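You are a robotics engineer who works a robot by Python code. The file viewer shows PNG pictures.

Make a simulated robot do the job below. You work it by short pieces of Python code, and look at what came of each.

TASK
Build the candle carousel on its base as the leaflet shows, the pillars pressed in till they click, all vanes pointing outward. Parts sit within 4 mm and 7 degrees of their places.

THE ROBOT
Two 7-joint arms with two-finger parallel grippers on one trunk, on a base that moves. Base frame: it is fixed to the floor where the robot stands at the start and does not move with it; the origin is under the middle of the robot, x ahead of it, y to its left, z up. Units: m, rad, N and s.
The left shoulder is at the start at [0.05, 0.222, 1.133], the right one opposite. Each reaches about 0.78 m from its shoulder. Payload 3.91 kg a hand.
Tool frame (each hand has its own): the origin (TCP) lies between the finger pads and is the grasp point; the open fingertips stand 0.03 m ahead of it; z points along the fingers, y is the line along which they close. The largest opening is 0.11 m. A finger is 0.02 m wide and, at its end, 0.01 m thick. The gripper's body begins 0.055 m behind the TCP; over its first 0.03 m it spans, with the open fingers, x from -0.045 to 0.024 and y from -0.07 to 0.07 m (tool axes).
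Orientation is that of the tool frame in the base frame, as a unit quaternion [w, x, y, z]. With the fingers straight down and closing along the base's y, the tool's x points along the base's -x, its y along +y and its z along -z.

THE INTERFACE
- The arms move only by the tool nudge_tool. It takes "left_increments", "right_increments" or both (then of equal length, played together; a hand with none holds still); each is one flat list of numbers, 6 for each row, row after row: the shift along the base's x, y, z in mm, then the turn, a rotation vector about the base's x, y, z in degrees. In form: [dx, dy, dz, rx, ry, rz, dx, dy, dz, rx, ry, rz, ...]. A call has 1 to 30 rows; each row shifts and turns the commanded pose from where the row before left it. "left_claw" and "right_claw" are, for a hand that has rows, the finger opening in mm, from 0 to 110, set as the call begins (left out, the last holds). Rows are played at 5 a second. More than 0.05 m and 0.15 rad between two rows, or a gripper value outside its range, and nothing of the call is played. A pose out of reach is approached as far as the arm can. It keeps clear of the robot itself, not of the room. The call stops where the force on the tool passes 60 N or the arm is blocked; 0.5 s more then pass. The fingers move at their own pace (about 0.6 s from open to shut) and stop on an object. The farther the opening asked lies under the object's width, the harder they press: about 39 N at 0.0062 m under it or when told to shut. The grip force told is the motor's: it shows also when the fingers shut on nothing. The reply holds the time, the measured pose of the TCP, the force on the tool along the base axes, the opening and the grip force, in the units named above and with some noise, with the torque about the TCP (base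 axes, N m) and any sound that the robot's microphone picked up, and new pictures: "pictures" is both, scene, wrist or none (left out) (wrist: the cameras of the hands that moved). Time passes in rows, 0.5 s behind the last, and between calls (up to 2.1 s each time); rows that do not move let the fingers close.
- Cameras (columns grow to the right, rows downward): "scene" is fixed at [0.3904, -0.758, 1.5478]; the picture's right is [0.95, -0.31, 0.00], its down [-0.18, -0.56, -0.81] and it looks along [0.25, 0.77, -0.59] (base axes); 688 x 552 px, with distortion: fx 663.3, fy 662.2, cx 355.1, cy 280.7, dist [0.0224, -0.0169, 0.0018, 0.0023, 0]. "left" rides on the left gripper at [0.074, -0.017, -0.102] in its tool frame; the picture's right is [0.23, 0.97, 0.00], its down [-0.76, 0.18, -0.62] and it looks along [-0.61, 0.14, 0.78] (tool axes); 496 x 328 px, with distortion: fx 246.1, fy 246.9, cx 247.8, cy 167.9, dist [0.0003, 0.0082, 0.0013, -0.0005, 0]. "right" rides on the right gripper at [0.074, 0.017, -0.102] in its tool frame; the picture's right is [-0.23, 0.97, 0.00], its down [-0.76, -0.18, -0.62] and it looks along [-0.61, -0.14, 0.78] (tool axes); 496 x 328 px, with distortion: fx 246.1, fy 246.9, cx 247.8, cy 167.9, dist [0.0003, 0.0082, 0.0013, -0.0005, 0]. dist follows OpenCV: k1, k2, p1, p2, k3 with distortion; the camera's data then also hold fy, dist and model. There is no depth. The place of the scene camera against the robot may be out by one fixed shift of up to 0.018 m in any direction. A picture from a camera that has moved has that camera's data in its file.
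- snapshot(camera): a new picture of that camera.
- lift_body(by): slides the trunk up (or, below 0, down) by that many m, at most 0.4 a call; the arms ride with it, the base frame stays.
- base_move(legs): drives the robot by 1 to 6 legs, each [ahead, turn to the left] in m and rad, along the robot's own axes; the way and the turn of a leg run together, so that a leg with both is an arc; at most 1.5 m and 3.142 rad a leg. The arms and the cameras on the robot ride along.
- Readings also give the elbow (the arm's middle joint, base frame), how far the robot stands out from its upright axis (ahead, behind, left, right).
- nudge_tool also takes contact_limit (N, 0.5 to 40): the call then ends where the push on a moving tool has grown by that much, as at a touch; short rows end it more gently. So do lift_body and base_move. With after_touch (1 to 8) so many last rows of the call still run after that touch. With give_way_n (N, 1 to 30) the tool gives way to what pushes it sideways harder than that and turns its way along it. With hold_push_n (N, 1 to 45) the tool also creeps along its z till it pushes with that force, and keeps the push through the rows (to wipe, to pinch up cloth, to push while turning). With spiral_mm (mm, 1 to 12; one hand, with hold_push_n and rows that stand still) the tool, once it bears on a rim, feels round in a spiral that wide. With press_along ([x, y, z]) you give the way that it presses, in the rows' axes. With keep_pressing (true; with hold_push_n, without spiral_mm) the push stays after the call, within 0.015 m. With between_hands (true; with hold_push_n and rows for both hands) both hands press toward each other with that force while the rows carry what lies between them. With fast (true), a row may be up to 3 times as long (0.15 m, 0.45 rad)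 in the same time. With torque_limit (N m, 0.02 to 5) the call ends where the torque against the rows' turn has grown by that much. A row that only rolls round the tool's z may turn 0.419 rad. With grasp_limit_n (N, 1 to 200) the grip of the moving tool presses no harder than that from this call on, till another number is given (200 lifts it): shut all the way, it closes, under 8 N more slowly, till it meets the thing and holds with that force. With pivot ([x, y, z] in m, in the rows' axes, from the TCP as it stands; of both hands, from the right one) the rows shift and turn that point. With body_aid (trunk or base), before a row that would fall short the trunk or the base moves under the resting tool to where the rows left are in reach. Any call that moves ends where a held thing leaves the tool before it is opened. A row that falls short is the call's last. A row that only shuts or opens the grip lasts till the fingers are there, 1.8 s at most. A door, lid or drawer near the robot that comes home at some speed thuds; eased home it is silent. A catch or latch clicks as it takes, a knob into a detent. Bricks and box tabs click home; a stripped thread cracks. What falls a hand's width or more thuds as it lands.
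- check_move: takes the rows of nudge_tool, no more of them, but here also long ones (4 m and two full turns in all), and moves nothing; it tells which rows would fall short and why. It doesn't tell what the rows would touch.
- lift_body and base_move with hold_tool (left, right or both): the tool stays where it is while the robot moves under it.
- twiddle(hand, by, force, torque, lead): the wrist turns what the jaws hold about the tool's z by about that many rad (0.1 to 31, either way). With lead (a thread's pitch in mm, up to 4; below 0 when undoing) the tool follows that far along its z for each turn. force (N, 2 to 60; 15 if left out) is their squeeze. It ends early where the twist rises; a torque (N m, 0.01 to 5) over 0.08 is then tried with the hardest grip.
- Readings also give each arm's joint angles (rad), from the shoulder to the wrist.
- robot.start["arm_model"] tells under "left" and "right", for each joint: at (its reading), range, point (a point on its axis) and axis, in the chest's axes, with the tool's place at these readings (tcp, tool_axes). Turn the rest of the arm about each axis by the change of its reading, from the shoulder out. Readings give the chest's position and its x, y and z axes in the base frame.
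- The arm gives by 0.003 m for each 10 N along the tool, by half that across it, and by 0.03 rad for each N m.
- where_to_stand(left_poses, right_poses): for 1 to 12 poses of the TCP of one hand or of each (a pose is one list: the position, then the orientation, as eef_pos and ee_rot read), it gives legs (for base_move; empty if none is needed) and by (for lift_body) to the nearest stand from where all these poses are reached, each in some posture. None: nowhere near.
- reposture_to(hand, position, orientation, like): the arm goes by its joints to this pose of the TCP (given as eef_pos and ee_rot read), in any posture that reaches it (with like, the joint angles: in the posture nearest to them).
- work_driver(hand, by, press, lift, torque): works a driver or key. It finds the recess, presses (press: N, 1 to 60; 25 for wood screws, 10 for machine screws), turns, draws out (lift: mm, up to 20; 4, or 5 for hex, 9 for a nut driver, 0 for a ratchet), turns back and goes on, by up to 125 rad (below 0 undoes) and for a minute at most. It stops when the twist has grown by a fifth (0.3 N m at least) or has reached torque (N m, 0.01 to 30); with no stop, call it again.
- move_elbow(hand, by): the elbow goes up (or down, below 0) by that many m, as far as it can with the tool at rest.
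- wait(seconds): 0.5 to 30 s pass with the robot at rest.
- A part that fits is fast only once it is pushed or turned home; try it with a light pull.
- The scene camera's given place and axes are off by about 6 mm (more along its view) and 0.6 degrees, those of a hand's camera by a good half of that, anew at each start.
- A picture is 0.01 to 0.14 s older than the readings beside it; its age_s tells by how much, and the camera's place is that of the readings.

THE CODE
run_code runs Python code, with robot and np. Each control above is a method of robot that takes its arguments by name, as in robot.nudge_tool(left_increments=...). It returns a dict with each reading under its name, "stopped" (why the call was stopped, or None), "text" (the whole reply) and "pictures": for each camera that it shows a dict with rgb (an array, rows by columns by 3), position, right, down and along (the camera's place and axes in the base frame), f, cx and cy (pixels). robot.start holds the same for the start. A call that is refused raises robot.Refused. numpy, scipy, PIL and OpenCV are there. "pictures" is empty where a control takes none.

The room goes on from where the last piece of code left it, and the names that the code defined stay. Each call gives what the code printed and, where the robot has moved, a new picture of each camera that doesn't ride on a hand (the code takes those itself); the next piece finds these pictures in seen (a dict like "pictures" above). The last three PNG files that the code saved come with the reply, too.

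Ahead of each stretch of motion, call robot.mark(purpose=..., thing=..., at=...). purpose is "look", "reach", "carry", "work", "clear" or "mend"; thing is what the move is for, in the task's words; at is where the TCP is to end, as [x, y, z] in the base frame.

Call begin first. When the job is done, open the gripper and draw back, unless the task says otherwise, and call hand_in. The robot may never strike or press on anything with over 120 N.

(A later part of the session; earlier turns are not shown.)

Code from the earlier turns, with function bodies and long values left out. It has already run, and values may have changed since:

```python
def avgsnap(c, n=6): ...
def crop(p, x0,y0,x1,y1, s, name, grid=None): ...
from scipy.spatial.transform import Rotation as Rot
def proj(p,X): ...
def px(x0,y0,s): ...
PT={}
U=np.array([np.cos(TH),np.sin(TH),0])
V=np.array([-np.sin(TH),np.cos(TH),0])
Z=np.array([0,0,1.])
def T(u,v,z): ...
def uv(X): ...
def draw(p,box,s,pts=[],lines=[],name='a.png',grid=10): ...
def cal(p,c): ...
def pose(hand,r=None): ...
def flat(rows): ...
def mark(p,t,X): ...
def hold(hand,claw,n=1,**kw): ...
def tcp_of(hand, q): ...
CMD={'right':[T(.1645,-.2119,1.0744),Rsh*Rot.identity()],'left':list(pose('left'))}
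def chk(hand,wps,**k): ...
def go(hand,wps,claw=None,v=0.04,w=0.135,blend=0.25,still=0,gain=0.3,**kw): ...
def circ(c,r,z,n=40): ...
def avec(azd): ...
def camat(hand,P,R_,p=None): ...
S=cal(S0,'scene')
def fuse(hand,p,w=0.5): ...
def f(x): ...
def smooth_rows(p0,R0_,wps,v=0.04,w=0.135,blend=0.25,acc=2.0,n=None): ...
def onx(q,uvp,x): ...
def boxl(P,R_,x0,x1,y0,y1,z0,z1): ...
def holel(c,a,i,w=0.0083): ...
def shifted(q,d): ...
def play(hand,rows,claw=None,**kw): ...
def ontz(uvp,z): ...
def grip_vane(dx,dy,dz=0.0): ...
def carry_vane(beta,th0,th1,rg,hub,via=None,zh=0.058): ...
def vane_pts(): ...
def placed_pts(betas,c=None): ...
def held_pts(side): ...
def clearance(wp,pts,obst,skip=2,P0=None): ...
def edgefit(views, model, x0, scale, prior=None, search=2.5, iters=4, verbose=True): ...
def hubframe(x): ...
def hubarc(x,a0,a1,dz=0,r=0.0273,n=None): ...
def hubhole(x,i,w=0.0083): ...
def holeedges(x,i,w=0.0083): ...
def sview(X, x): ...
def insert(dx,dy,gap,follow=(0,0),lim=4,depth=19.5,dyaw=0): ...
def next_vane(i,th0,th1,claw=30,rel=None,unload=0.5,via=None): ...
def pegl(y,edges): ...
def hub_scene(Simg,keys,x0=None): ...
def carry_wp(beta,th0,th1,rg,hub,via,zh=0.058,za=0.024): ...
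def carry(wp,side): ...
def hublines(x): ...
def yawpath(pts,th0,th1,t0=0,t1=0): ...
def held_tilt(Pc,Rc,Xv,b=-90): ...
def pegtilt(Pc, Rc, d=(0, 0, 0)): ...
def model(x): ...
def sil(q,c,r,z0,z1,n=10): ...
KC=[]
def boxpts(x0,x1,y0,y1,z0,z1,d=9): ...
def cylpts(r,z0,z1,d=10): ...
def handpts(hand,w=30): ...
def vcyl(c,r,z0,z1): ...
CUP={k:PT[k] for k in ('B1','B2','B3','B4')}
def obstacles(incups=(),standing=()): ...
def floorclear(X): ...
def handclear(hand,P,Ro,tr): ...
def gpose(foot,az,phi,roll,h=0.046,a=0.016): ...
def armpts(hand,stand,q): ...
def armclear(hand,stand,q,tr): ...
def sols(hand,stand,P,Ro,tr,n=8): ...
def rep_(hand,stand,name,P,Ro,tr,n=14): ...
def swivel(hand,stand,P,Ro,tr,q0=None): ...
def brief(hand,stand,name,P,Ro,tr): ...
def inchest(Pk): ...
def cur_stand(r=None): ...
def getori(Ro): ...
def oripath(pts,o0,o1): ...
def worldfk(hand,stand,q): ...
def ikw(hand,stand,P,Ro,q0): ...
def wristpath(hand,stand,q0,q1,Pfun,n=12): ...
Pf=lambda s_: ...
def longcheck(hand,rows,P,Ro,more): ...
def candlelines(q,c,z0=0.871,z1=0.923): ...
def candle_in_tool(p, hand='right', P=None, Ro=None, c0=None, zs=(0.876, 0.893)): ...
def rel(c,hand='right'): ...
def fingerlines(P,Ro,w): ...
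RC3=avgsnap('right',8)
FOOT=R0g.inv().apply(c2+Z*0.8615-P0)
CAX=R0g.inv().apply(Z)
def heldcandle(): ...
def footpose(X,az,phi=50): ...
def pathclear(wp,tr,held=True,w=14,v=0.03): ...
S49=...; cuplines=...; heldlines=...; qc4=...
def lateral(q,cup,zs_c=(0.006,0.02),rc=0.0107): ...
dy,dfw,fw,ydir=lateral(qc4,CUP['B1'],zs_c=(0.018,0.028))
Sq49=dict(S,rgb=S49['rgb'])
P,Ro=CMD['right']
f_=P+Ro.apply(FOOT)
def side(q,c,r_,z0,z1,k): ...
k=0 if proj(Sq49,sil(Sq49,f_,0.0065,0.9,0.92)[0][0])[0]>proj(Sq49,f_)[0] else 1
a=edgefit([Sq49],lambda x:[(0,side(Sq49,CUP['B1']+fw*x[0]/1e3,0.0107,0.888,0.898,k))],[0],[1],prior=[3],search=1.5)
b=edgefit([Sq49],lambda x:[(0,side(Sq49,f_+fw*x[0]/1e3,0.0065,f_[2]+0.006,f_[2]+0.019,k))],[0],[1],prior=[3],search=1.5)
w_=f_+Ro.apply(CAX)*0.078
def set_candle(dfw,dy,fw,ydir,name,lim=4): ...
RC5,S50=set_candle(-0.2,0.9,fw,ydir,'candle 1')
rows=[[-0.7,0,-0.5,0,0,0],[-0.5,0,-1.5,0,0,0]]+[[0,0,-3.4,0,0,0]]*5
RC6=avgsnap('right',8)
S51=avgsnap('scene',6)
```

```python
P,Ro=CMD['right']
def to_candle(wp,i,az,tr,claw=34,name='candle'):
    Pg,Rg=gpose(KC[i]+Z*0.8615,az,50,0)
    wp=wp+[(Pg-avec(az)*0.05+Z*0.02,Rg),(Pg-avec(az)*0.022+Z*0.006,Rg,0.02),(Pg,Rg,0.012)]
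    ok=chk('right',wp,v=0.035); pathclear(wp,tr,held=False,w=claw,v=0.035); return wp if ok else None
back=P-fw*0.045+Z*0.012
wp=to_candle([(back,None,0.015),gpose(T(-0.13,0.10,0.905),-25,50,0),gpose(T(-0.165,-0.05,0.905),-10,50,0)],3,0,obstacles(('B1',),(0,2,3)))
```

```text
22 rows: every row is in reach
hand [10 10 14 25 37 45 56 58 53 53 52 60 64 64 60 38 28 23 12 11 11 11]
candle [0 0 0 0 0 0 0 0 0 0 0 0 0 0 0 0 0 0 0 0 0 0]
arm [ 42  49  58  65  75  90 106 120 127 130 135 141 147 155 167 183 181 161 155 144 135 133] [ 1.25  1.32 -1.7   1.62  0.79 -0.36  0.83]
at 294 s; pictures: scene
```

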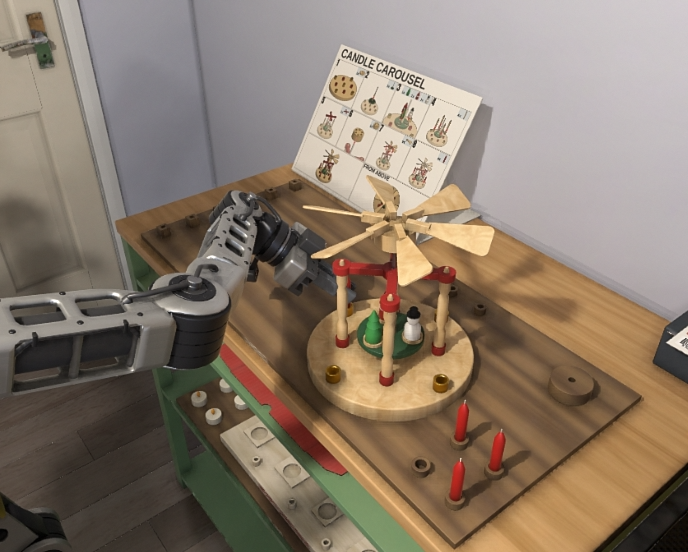

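```python
def release_and_reach(wp,i,name):
    mark('clear','candle',wp[0][0])
    r=hold('right',34,1)
    mark('reach',name,wp[-1][0])
    r=go('right',wp,v=0.035)
    p=avgsnap('right',8); q=fuse('right',p)
    c,_=candle_in_tool(p,P=CMD['right'][0],Ro=CMD['right'][1],c0=KC[i]); print('candle ahead, side, tcp z',rel(c))
    draw(q,(170,10,330,200),5,lines=candlelines(q,c)+[circ(c,0.0115,0.8725),circ(c,0.0115,0.8615)],name='a.png')
    return p,c
RC7,c4=release_and_reach(wp,3,'candle 2')
S52=avgsnap('scene',6); crop(S52,290,230,480,430,5,'c.png',10)
```

```text
t 295.1 stopped: None
  right uvz [-0.0067  0.1137  0.9416] F [-0.3, -0.3, 0.7] T [-0.02, 0.03, -0.01] w 0.0341 gf 0.1 q [1.255, 0.056, -1.501, 1.033, 0.394, -1.52, 1.677]
  >> ["right joints allow a turn about the tool's z of: [1.92, -5.061]"]
t 299.9 stopped: None
  right uvz [-0.1116 -0.2432  0.917 ] F [-0.9, 0.2, 0.2] T [0.02, -0.01, -0.01] w 0.0341 gf 0.1 q [1.176, 1.321, -1.614, 1.616, 0.784, -0.367, 0.824]
  >> ["right joints allow a turn about the tool's z of: [2.443, -4.538]"]
  off mm [-0.3 -1.1 -0.8] deg [ 0.45 -0.29 -0.56]
fused [-112.2 -242.1  917.8]
rms px 0.35 n 22
shift [-1.27  6.56]
candle ahead, side, tcp z [ 13.14  -5.2  917.82]
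at 300 s; pictures: scene, a.png, c.png
```

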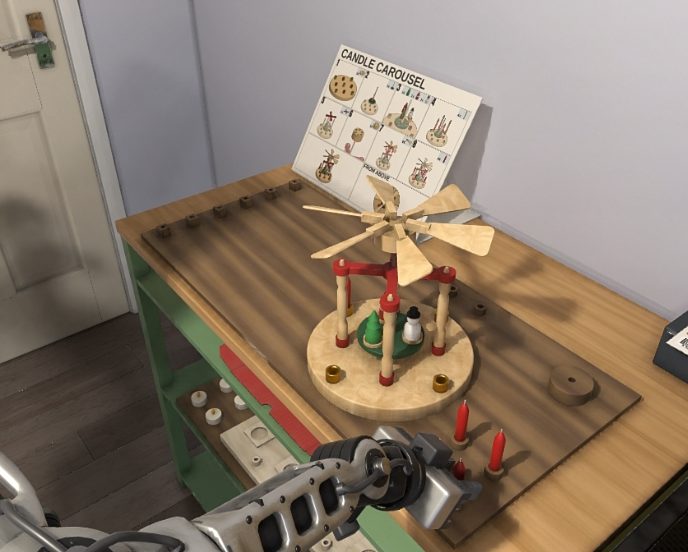

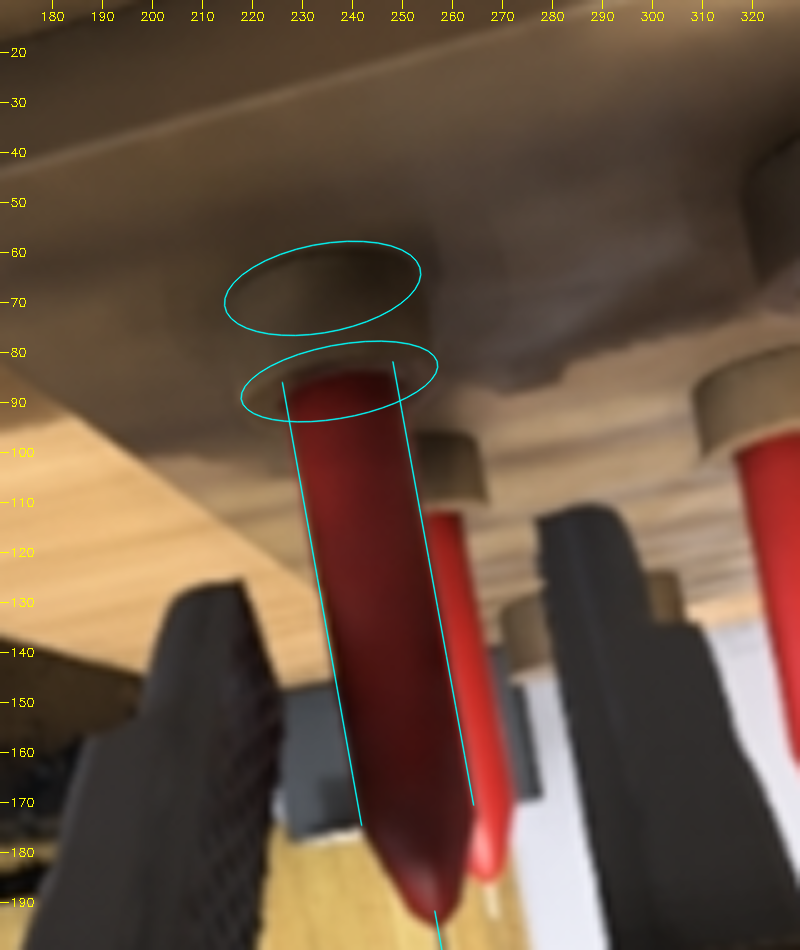

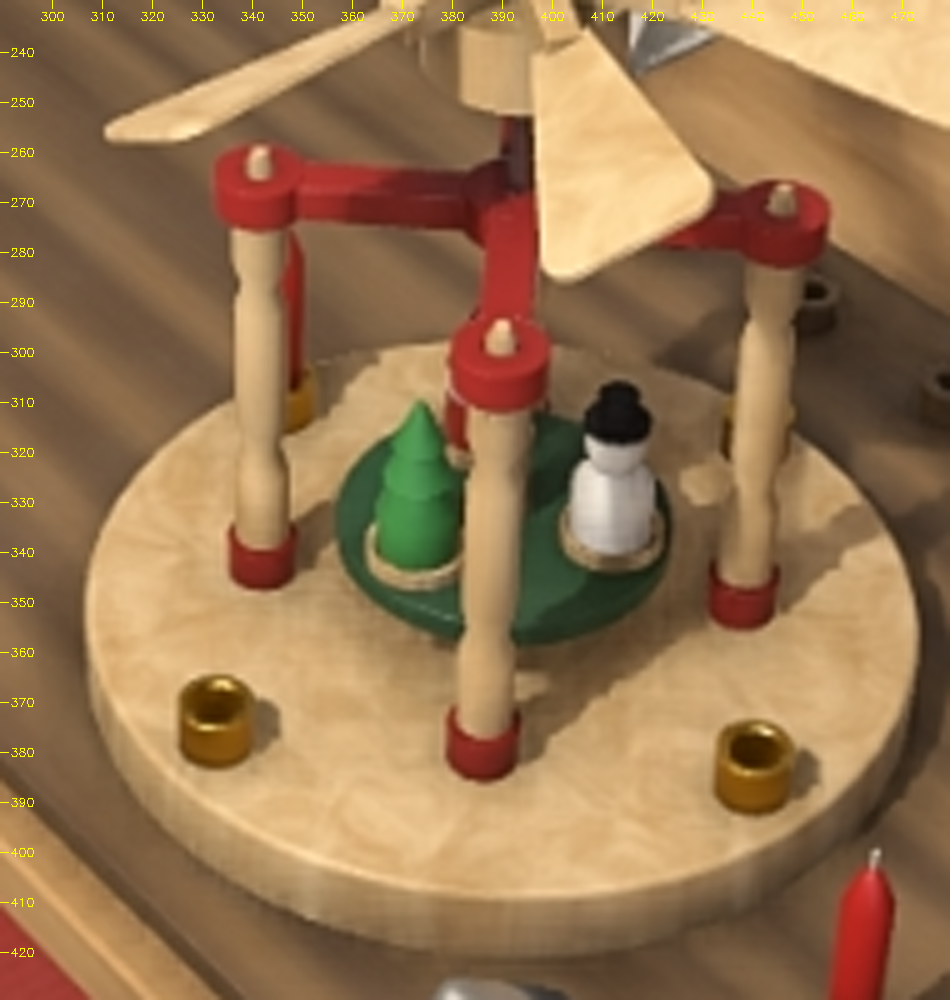

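```python
def rel(c,hand='right'):
    P,Ro=CMD[hand]; z=Ro.apply([0,0,1]); f_=z*[1,1,0]/np.linalg.norm(z[:2]); d=c*[1,1,0]+Z*0.9075-P; return np.round([d@f_*1e3,d@Ro.apply([0,1,0])*1e3,P[2]*1e3],2)
def grip_candle(c,i,name):
    global FOOT,CAX
    a=rel(c); print(a); P,Ro=CMD['right']; d=Ro.apply([0,1,0])*(a[1]+0.1)/1e3; d[2]=0
    mark('reach',name,P+d)
    if np.linalg.norm(d)>0.0007:
        robot.nudge_tool(right_increments=flat(np.array([np.r_[d*1e3,0,0,0]])),right_claw=20); CMD['right'][0]=P+d
    r=hold('right',9.3,2)
    p=avgsnap('right',8); q=fuse('right',p)
    c,_=candle_in_tool(p,P=CMD['right'][0],Ro=CMD['right'][1],c0=KC[i],zs=(0.875,0.884)); print(rel(c))
    P0,R0g=CMD['right']; FOOT=R0g.inv().apply(c*[1,1,0]+Z*0.8615-P0); CAX=R0g.inv().apply(Z); print(FOOT*1e3)
    crop(p,170,10,330,210,5,'a.png',10); return p
def footpose(X,az,az0=None):
    # turn the gripping pose about the vertical only, so that the candle stays as upright as it stood
    R0g=RGRIP; Ro=Rot.from_rotvec(Z*np.radians(az-getori(R0g)[0]))*R0g; return X-Ro.apply(FOOT),Ro
RC8=grip_candle(c4,3,'candle 2'); P0,RGRIP=CMD['right']
B3f=CUP['B3']*[1,1,0]
wp=[(P0+Z*0.024,None,0.010),(*footpose(T(-0.102,-0.228,0.92),0),0.025),footpose(T(-0.118,-0.08,0.925),0),(*footpose(B3f+Z*0.922,0),0.02),(*footpose(B3f+Z*0.909,0),0.01)]
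chk('right',wp,v=0.03); pathclear(wp,obstacles(('B1',),(0,2)))
```

```text
[ 13.14  -1.18 917.82]
t 301.6 stopped: None
  right uvz [-0.1106 -0.2435  0.918 ] F [-0.6, 0.0, -0.7] T [-0.02, 0.01, 0.0] w 0.0128 gf 18.9 q [1.183, 1.321, -1.621, 1.607, 0.81, -0.358, 0.794]
  >> ["right joints allow a turn about the tool's z of: [2.443, -4.538]"]
fused [-111.2 -243.7  917.9]
rms px 0.35 n 22
shift [-0.89  6.48]
[ 12.16   0.7  917.92]
[35.705   0.476  45.3517]
17 rows: every row is in reach
hand [32 39 47 48 52 57 60 65 56 48 41 36 33 31 33 38 39]
candle [57 57 57 58 61 65 65 67 53 45 41 39 29 24 20 14 12]
arm [150 155 161 171 165 153 140 128 119 111 105  97  91  86  83  82  82] [ 1.23  0.93 -1.54  2.03  0.42 -1.1   1.35]
at 302 s; pictures: scene, a.png
```

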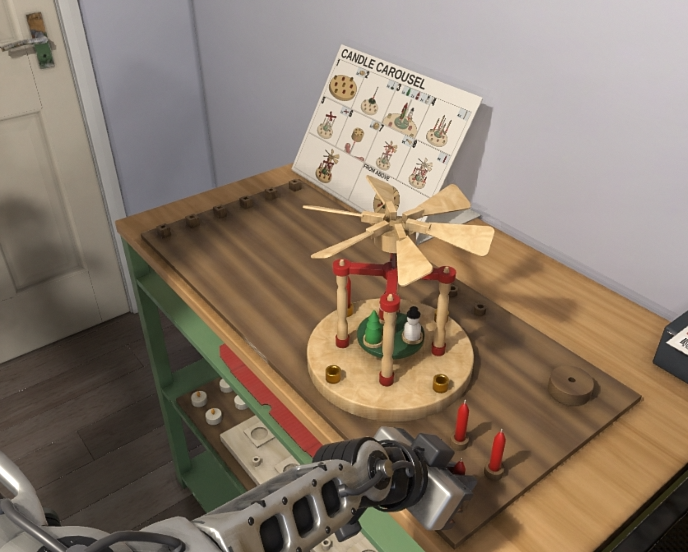

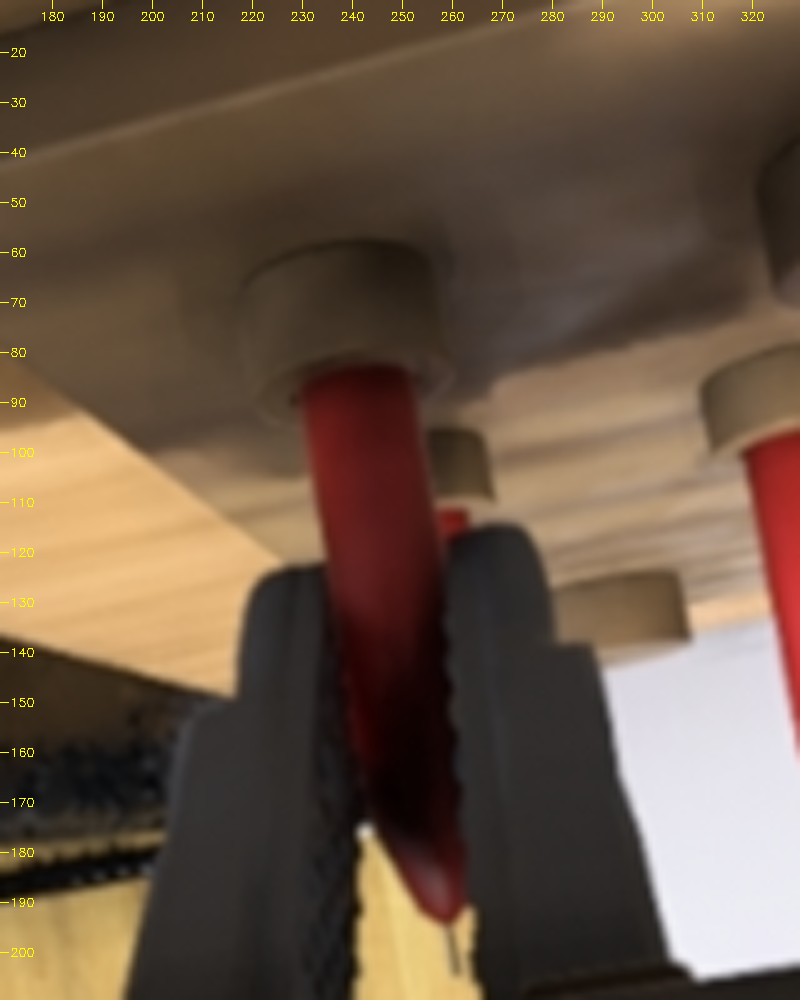

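```python
def carry_candle(wp,cupk,name):
    mark('carry',name,wp[-1][0])
    r=go('right',wp,v=0.03); print('elbow',uv(r['right_elbow']))
    p=avgsnap('right',8); q=fuse('right',p); Sx=dict(S,rgb=avgsnap('scene',8)['rgb'])
    ln=heldlines(q,*CMD['right'])+cuplines(CUP[cupk]); draw(q,(190,5,290,115),9,lines=ln,name='a.png')
    a=np.round(proj(Sx,CUP[cupk])).astype(int); box=(a[0]-28,a[1]-45,a[0]+28,a[1]+20)
    draw(Sx,box,15,lines=heldlines(Sx,*CMD['right'])+cuplines(CUP[cupk]),name='b.png'); crop(Sx,*box,15,'c.png',10)
    return p,q,Sx
RC9,qc9,Sx9=carry_candle(wp,'B3','candle 2')
dy,dfw,fw,ydir=lateral(qc9,CUP['B3'],zs_c=(0.006,0.026))
def scene_off(Sx,cup,zs=(0.004,0.016)):
    P,Ro=CMD['right']; f_=P+Ro.apply(FOOT); d=cup-Sx['position']; d[2]=0; d/=np.linalg.norm(d); s_=np.cross(d,Z)
    a=edgefit([Sx],lambda x:[(0,l) for l in sil(Sx,cup+s_*x[0]/1e3,x[1]/1e3,0.888,0.897)],[0,10.7],[1,1],prior=[3,0.5],search=1.8,verbose=False)
    b=edgefit([Sx],lambda x:[(0,l) for l in sil(Sx,f_+s_*x[0]/1e3,x[1]/1e3,f_[2]+zs[0],f_[2]+zs[1])],[0,6.5],[1,1],prior=[3,0.5],search=1.8,verbose=False)
    off=(cup-f_)@s_*1e3+a[0]-b[0]; print('scene cup',np.round(a,2),'candle',np.round(b,2),'off %.2f'%off,'-> ahead %.2f'%((off-dy*(ydir@s_))/(fw@s_)),'lever %.2f'%(fw@s_))
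scene_off(Sx9,CUP['B3'])
```

```text
t 305.3 stopped: None
  right uvz [-0.1119 -0.0043  0.965 ] F [0.3, -0.6, -0.7] T [0.01, 0.01, -0.01] w 0.0128 gf 19.0 q [1.288, 0.93, -1.609, 2.012, 0.431, -1.082, 1.375]
  >> ["right joints allow a turn about the tool's z of: [2.967, -5.061]"]
  off mm [ 2.6 -0.7 -0.4] deg [-0.01  0.05 -0.24]
elbow [-0.4133 -0.2474  1.1387]
fused [-112.6   -4.   965.2]
cup [ 0.19 10.52] candle [-0.02  6.6 ] -> side 0.50  ahead(model) -2.01  foot z 908.8
scene cup [-0.59 10.84] candle [-0.32  6.25] off -2.11 -> ahead -2.24 lever 0.81
at 305 s; pictures: scene, a.png, b.png, c.png
```

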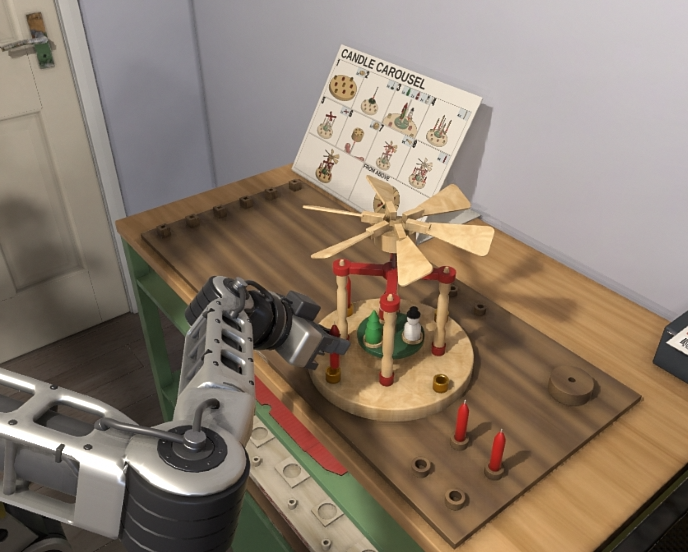

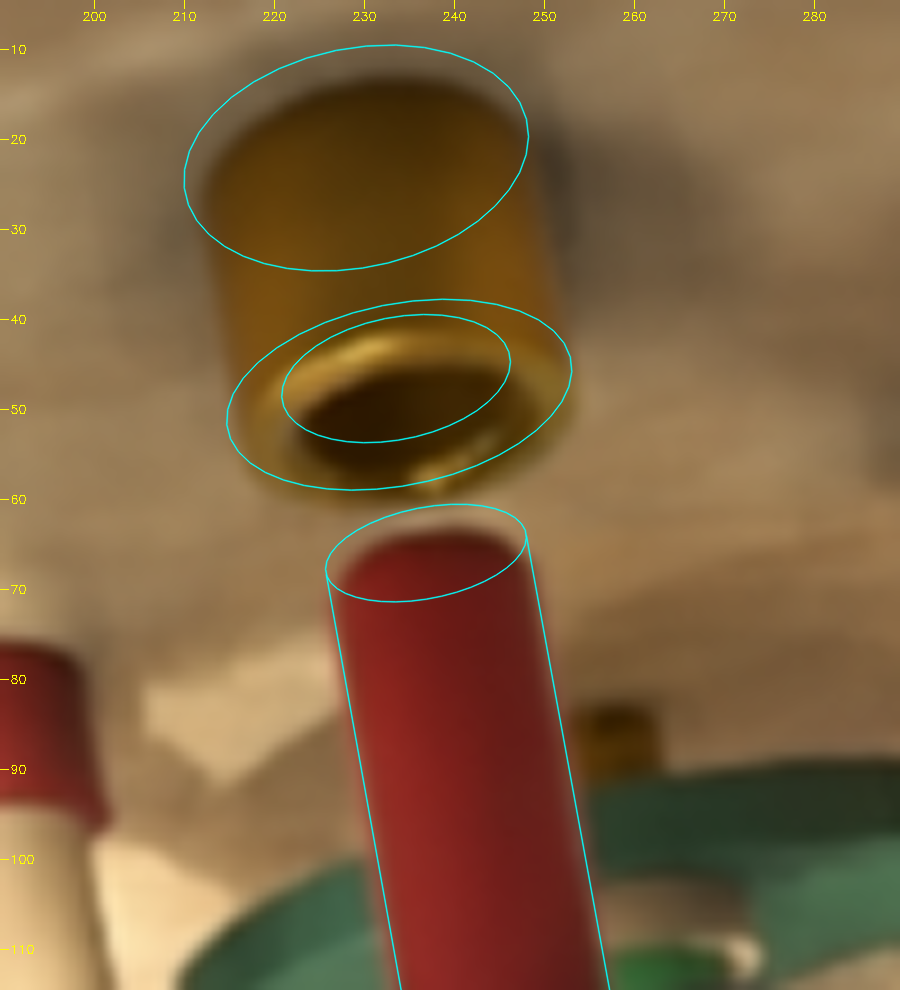

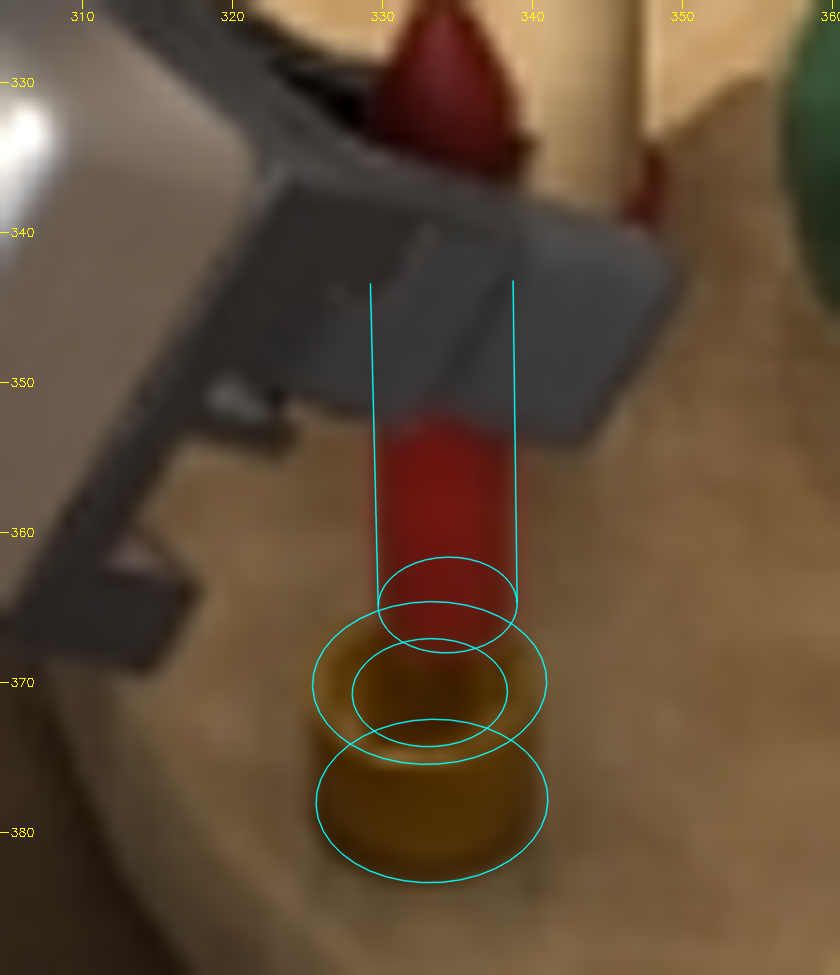

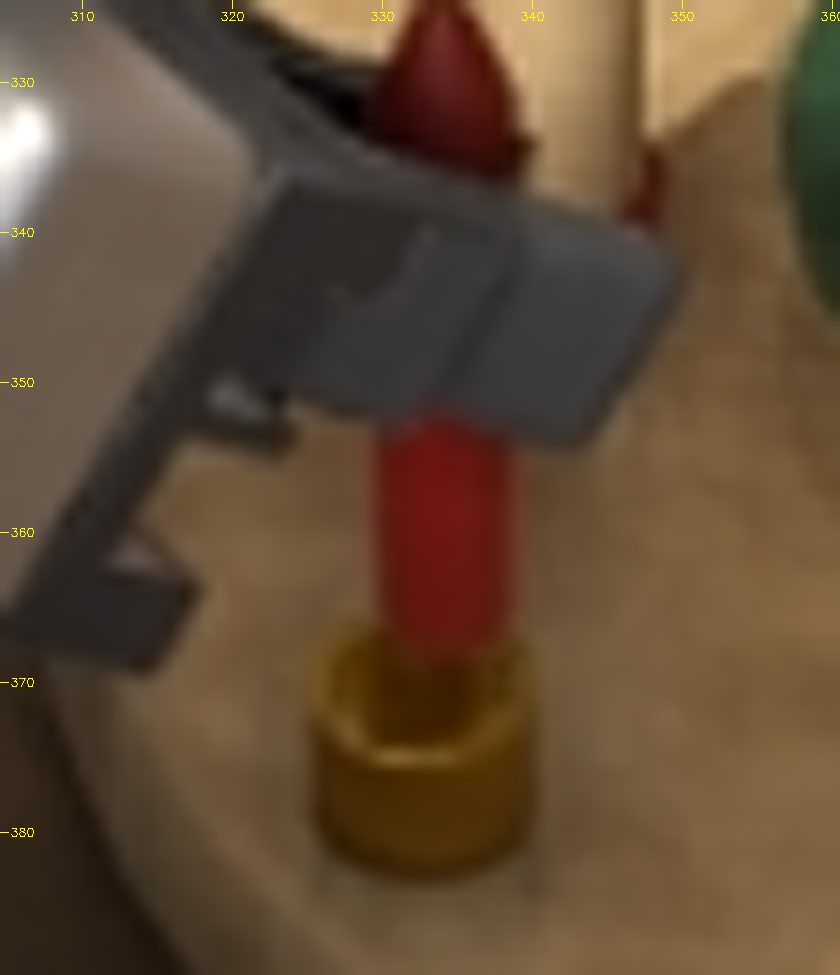

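```python
RC10,S53=set_candle(-2.3,0.5,fw,ydir,'candle 2',lim=6)
crop(RC10,170,10,330,210,5,'a.png',10)
```

```text
t 307.9 stopped: stopped in row 10 (right hand): the force on the tool changed by as much as was asked; the commanded pose now lies on the row's line, as far along as the tool got
  right uvz [-0.1144 -0.0029  0.9431] F [1.0, -0.4, 1.3] T [-0.02, -0.03, 0.0] w 0.0128 gf 18.6 q [1.227, 0.916, -1.614, 1.99, 0.358, -1.061, 1.408]
  >> ["right joints allow a turn about the tool's z of: [2.967, -5.061]", "stopped in row 10 (right hand): the force on the tool changed by as much as was asked; the commanded pose now lies on the row's line, as far along as the tool got"]
  off mm [0.4 0.5 6.2] deg [-0.06  0.03  0.02]
foot z 886.7
at 308 s; pictures: scene, a.png
```

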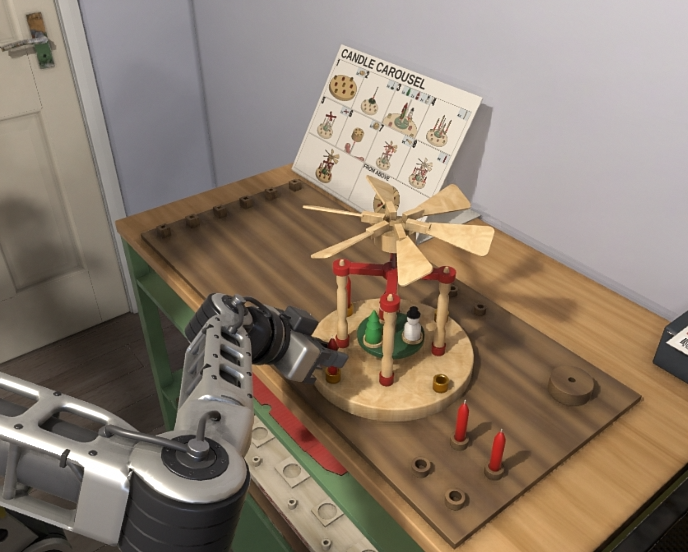

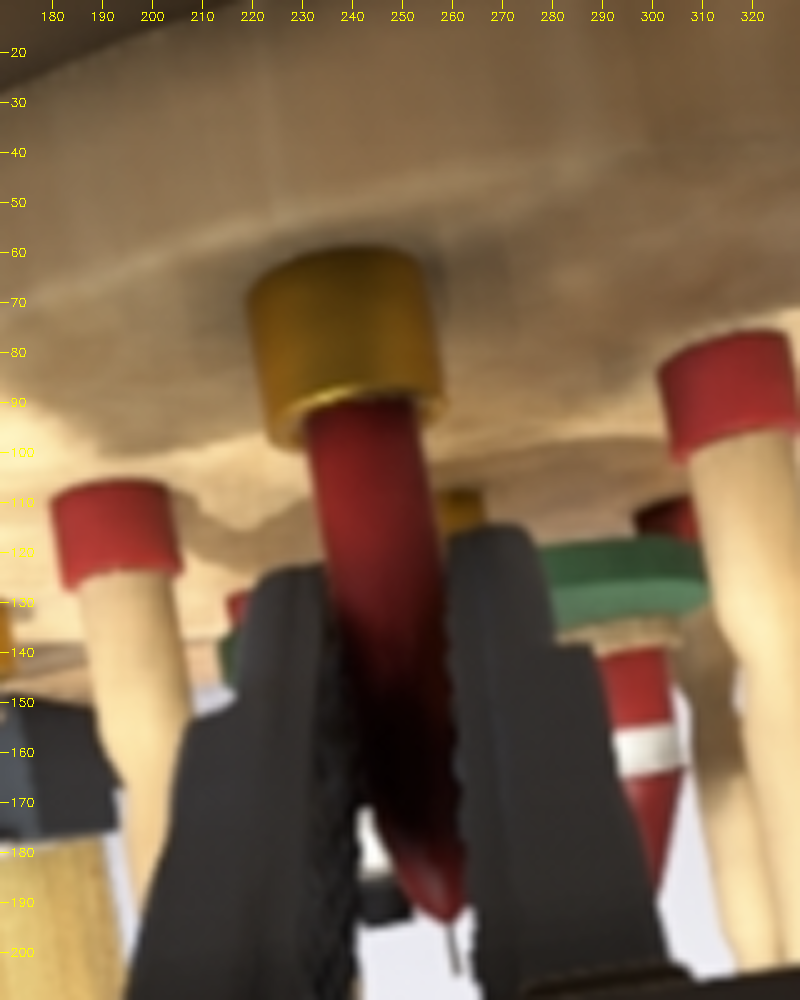

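```python
P,Ro=CMD['right']; back=P-fw*0.045+Z*0.010
wp=to_candle([(back,None,0.015),gpose(T(-0.135,-0.12,0.897),3,50,0)],0,5,obstacles(('B1','B3'),(0,2)))
```

```text
15 rows: every row is in reach
hand [11 11 14 18 19 32 51 53 53 34 22 12 11 11 11]
candle [0 0 0 0 0 0 0 0 0 0 0 0 0 0 0]
arm [ 88  98 111 122 126 128 133 135 133 130 124 113 105  99  98] [ 1.34  1.07 -1.76  1.44  0.93 -0.37  0.72]
at 308 s; pictures: scene
```

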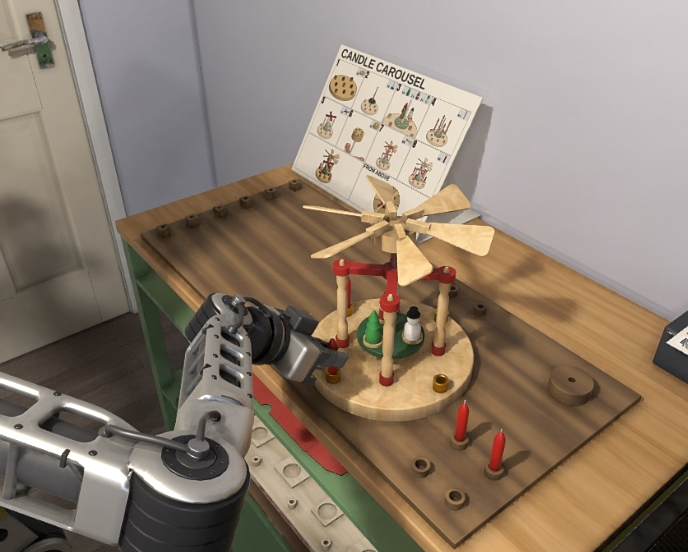

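```python
back=P-fw*0.056+Z*0.010
wp=to_candle([(back,None,0.016),gpose(T(-0.14,-0.12,0.897),3,50,0)],0,5,obstacles(('B1','B3'),(0,2)))
RC11,c1=release_and_reach(wp,0,'candle 3')
S54=avgsnap('scene',6); crop(S54,290,230,480,430,5,'c.png',10)
```

```text
16 rows: every row is in reach
hand [11 11 14 25 28 28 45 55 56 52 33 21 11 11 11 11]
candle [0 0 0 0 0 0 0 0 0 0 0 0 0 0 0 0]
arm [ 88  98 113 127 134 135 136 140 139 134 131 123 112 104  99  98] [ 1.34  1.07 -1.76  1.44  0.93 -0.37  0.72]
t 308.5 stopped: None
  right uvz [-0.1157 -0.002   0.942 ] F [0.7, -0.5, 0.0] T [-0.02, 0.03, -0.02] w 0.0335 gf 0.0 q [1.225, 0.916, -1.614, 1.993, 0.356, -1.065, 1.412]
  >> ["right joints allow a turn about the tool's z of: [2.967, -5.061]"]
t 312.0 stopped: None
  right uvz [-0.0429 -0.1848  0.9182] F [0.0, 0.3, 0.0] T [-0.02, 0.02, 0.0] w 0.0335 gf 0.0 q [1.347, 1.072, -1.761, 1.428, 0.956, -0.365, 0.688]
  >> ["right joints allow a turn about the tool's z of: [5.061, -4.887]"]
  off mm [-1.  -1.6  0.4] deg [-0.12 -0.05  0.01]
fused [ -43.3 -184.6  918.5]
rms px 0.1 n 22
shift [-0.06  6.62]
candle ahead, side, tcp z [ 13.82   1.22 918.49]
at 312 s; pictures: scene, a.png, c.png
```

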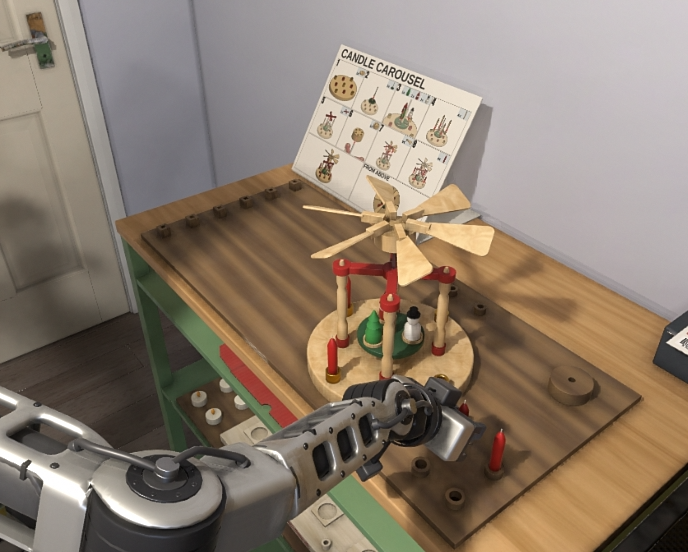

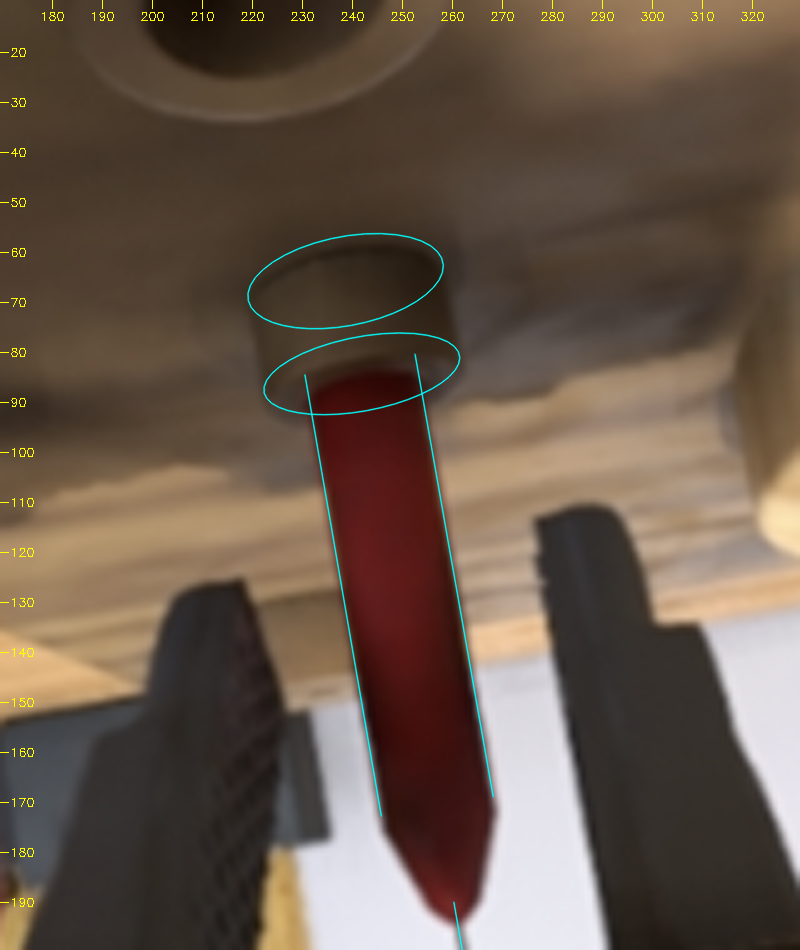

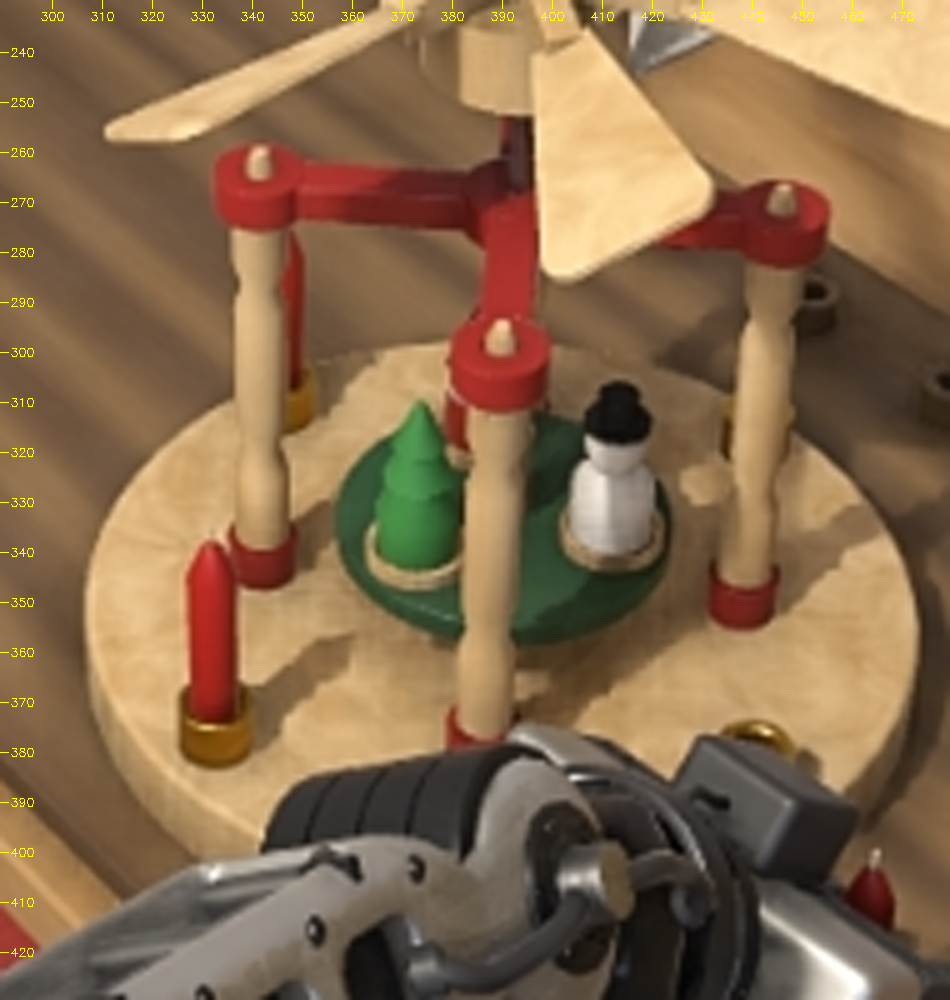

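```python
RC12=grip_candle(c1,0,'candle 3'); P0,RGRIP=CMD['right']
B4f=CUP['B4']*[1,1,0]
for azp in (38,45):
    wp=[(P0+Z*0.024,None,0.010),(*footpose(T(-0.028,-0.178,0.915),10),0.025),footpose(T(-0.012,-0.14,0.922),azp-8),(*footpose(B4f+Z*0.918,azp),0.02),(*footpose(B4f+Z*0.908,azp),0.01)]
    chk('right',wp,v=0.03); pathclear(wp,obstacles(('B1','B3'),(2,)))
```

```text
[ 13.82   1.22 918.49]
t 313.5 stopped: None
  right uvz [-0.0434 -0.1837  0.9187] F [0.1, -1.0, 1.0] T [-0.05, 0.03, -0.03] w 0.0129 gf 22.9 q [1.342, 1.072, -1.752, 1.436, 0.935, -0.377, 0.707]
  >> ["right joints allow a turn about the tool's z of: [5.061, -4.887]"]
fused [ -43.6 -183.3  918.1]
rms px 0.12 n 21
shift [0.36 6.57]
[ 13.98   0.32 918.07]
[34.4034  0.4686 47.0285]
11 rows: every row is in reach
hand [32 32 32 34 43 47 37 28 21 25 25]
candle [48 48 48 50 53 43 32 23 19 13 11]
arm [98 96 93 93 95 91 86 74 60 58 58] [ 1.35  0.91 -1.56  1.12  2.14 -0.65 -0.85]
12 rows: every row is in reach
hand [32 32 32 34 42 51 45 39 31 23 27 30]
candle [48 48 48 50 54 47 39 31 23 19 13 11]
arm [98 96 93 93 96 97 96 92 81 67 65 65] [ 1.32  0.86 -1.49  0.99  2.25 -0.8  -1.07]
at 314 s; pictures: scene, a.png
```

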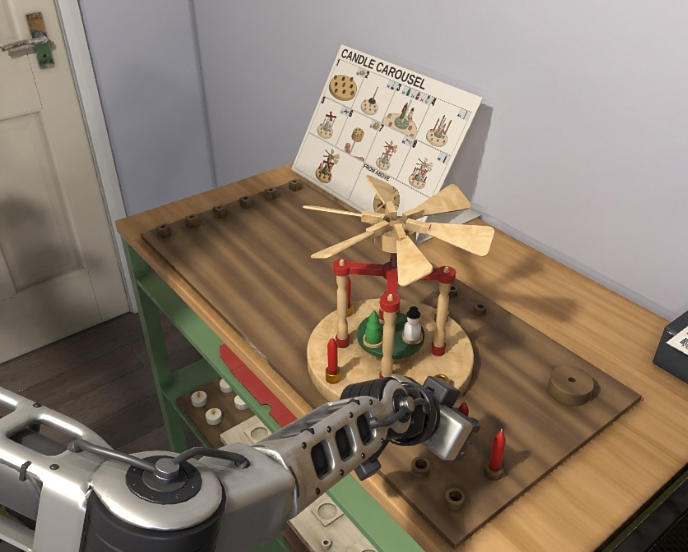

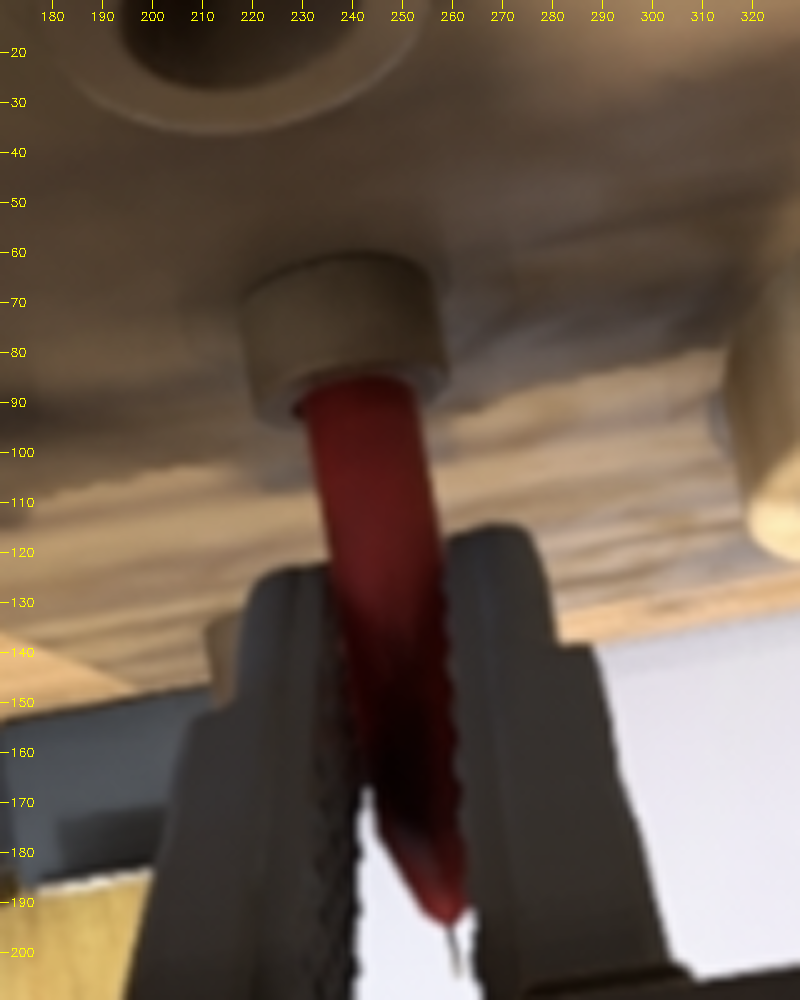

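```python
def cylloc(p,P,Ro,cyls,show_=None,hand='right'):
    # hand pose in the plane (and yaw) from the bearings of upright cylinders of known place
    q0=camat(hand,P,Ro,p); o=q0['position']
    def tf(X,x): return o+Rot.from_rotvec(Z*np.radians(-x[2])).apply(X-o)-(x[0]*U+x[1]*V)/1e3
    def model(x): return [(0,tf(l,x)) for k,(c,r_,z0,z1) in enumerate(cyls) for l in sil(q0,c,r_+x[3+k]/1e3,z0,z1,7)]
    x=edgefit([q0],model,[0]*(3+len(cyls)),[1]*(3+len(cyls)),prior=[1.5,1.5,0.3]+[0.6]*len(cyls),search=2.5)
    Rz=Rot.from_rotvec(Z*np.radians(x[2])); Pn=o+(x[0]*U+x[1]*V)/1e3+Rz.apply(P-o)
    print('camera shift',np.round(x,2),'tcp',np.round(uv(Pn)*1e3,1),'was',np.round(uv(P)*1e3,1))
    if show_: draw(q0,(0,0,496,240),3,lines=[l for _,l in model(x)],name=show_,grid=50)
    return Pn,Rz*Ro
Pn,Rn=cylloc(RC11,qP11[0],qP11[1],[]) if False else (None,None)
Pn,Rn=cylloc(RC12,*CMD['right'],[(KC[0],0.0115,0.864,0.871),(KC[2],0.0065,0.877,0.90),(CUP['B4'],0.0107,0.888,0.897),(PT['R3'],0.0102,0.887,0.895),(T(0.1644,-0.2116,0),0.028,0.864,0.878)],'a.png')
print('ahead',(KC[0]-Pn)@avec(5)*1e3)
```

```text
rms px 0.15 n 75
camera shift [-2.42  0.4   0.    0.31  0.25 -0.   -0.19  0.87] tcp [ -46.  -182.9  918.1] was [ -43.6 -183.3  918.1]
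ahead 16.356707667064533
at 314 s; pictures: a.png
```

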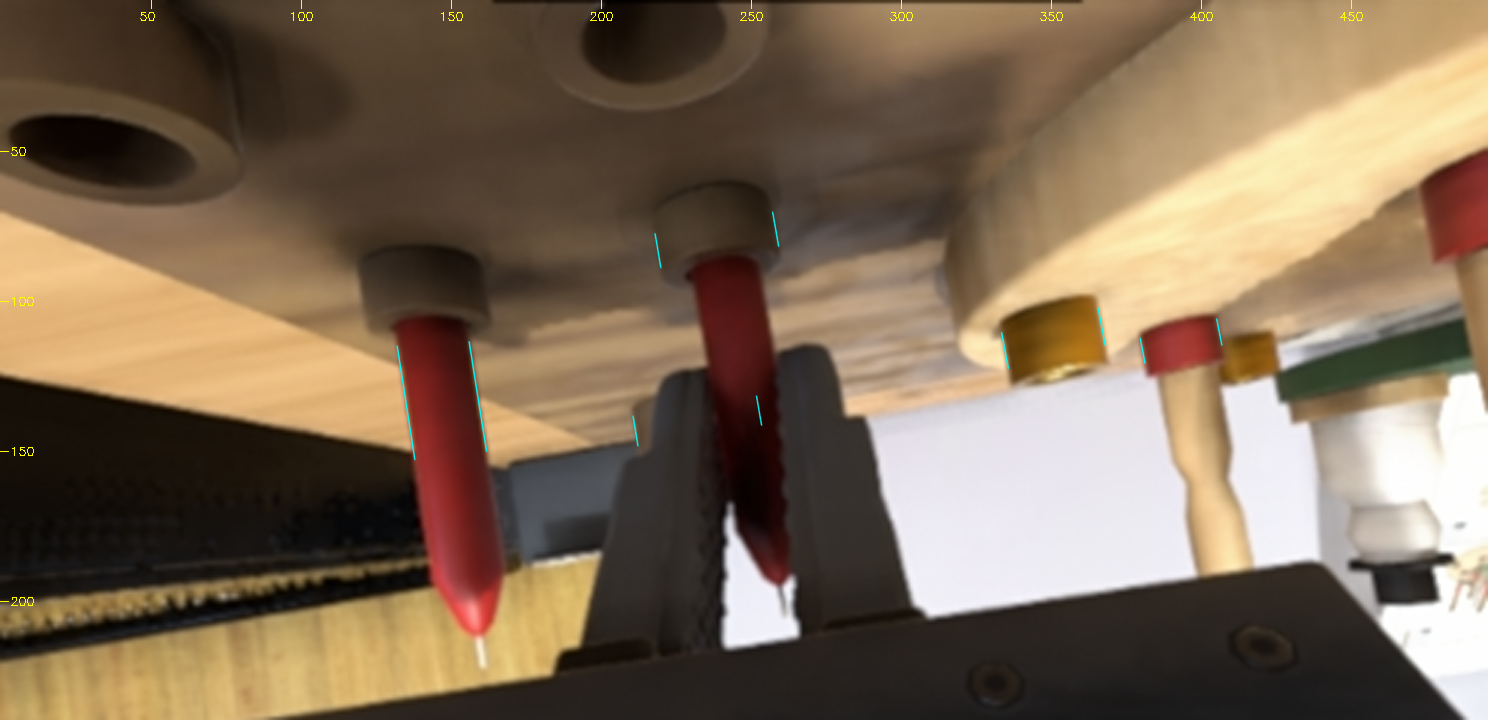

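```python
SK=lambda k:(PT[k],0.0100,0.887,0.895); CU=lambda k:(CUP[k],0.0107,0.888,0.897); HO=lambda i:(KC[i],0.0118,0.864,0.871); CA=lambda i:(KC[i],0.0065,0.877,0.90)
def ahead_of(p,c,cyls,name=None):
    P,Ro=tcp_of('right',cal(p,'right')); Pn,Rn=cylloc(p,P,Ro,cyls,name); z=Rn.apply([0,0,1]); f_=z*[1,1,0]/np.linalg.norm(z[:2]); print('   ahead %.2f (camera pose: %.2f)'%((c-Pn)@f_*1e3,(c-P)@f_*1e3))
ahead_of(RC3,KC[1],[HO(1),CA(3),HO(2),CU('B4'),SK('R4'),SK('R3')],'a.png')
ahead_of(RC6,CUP['B1'],[CU('B1'),SK('R2'),SK('R4'),CU('B3')],'b.png')
ahead_of(RC8,KC[3],[HO(3),CA(0),HO(1),CU('B4'),SK('R4')])
ahead_of(RC10,CUP['B3'],[CU('B3'),SK('R2'),SK('R4'),CU('B1'),CU('B4')],'c.png')
```

```text
rms px 0.25 n 91
camera shift [-0.68  0.46 -0.13 -0.1   0.23  0.04 -0.08  0.02 -0.  ] tcp [-114.1 -181.4  918.2] was [-113.4 -181.6  918.2]
   ahead 14.68 (camera pose: 13.93)
rms px 0.15 n 56
camera shift [-2.95  1.2   0.04  0.13  0.2   0.11 -0.72] tcp [ -9.2 113.9 942. ] was [ -6.4 112.7 942. ]
   ahead 15.73 (camera pose: 12.67)
rms px 0.16 n 49
camera shift [ 0.75 -0.23  0.58 -0.62  0.12 -1.27 -0.13  0.17] tcp [-110.5 -242.9  917.9] was [-111.4 -244.   917.9]
   ahead 11.47 (camera pose: 12.39)
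rms px 0.17 n 78
camera shift [-1.45 -0.89  0.03  0.11  0.14 -0.02 -0.13 -0.31] tcp [-117.6   -2.9  941.5] was [-116.2   -2.1  941.5]
   ahead 15.21 (camera pose: 13.77)
at 314 s; pictures: a.png, b.png, c.png
```

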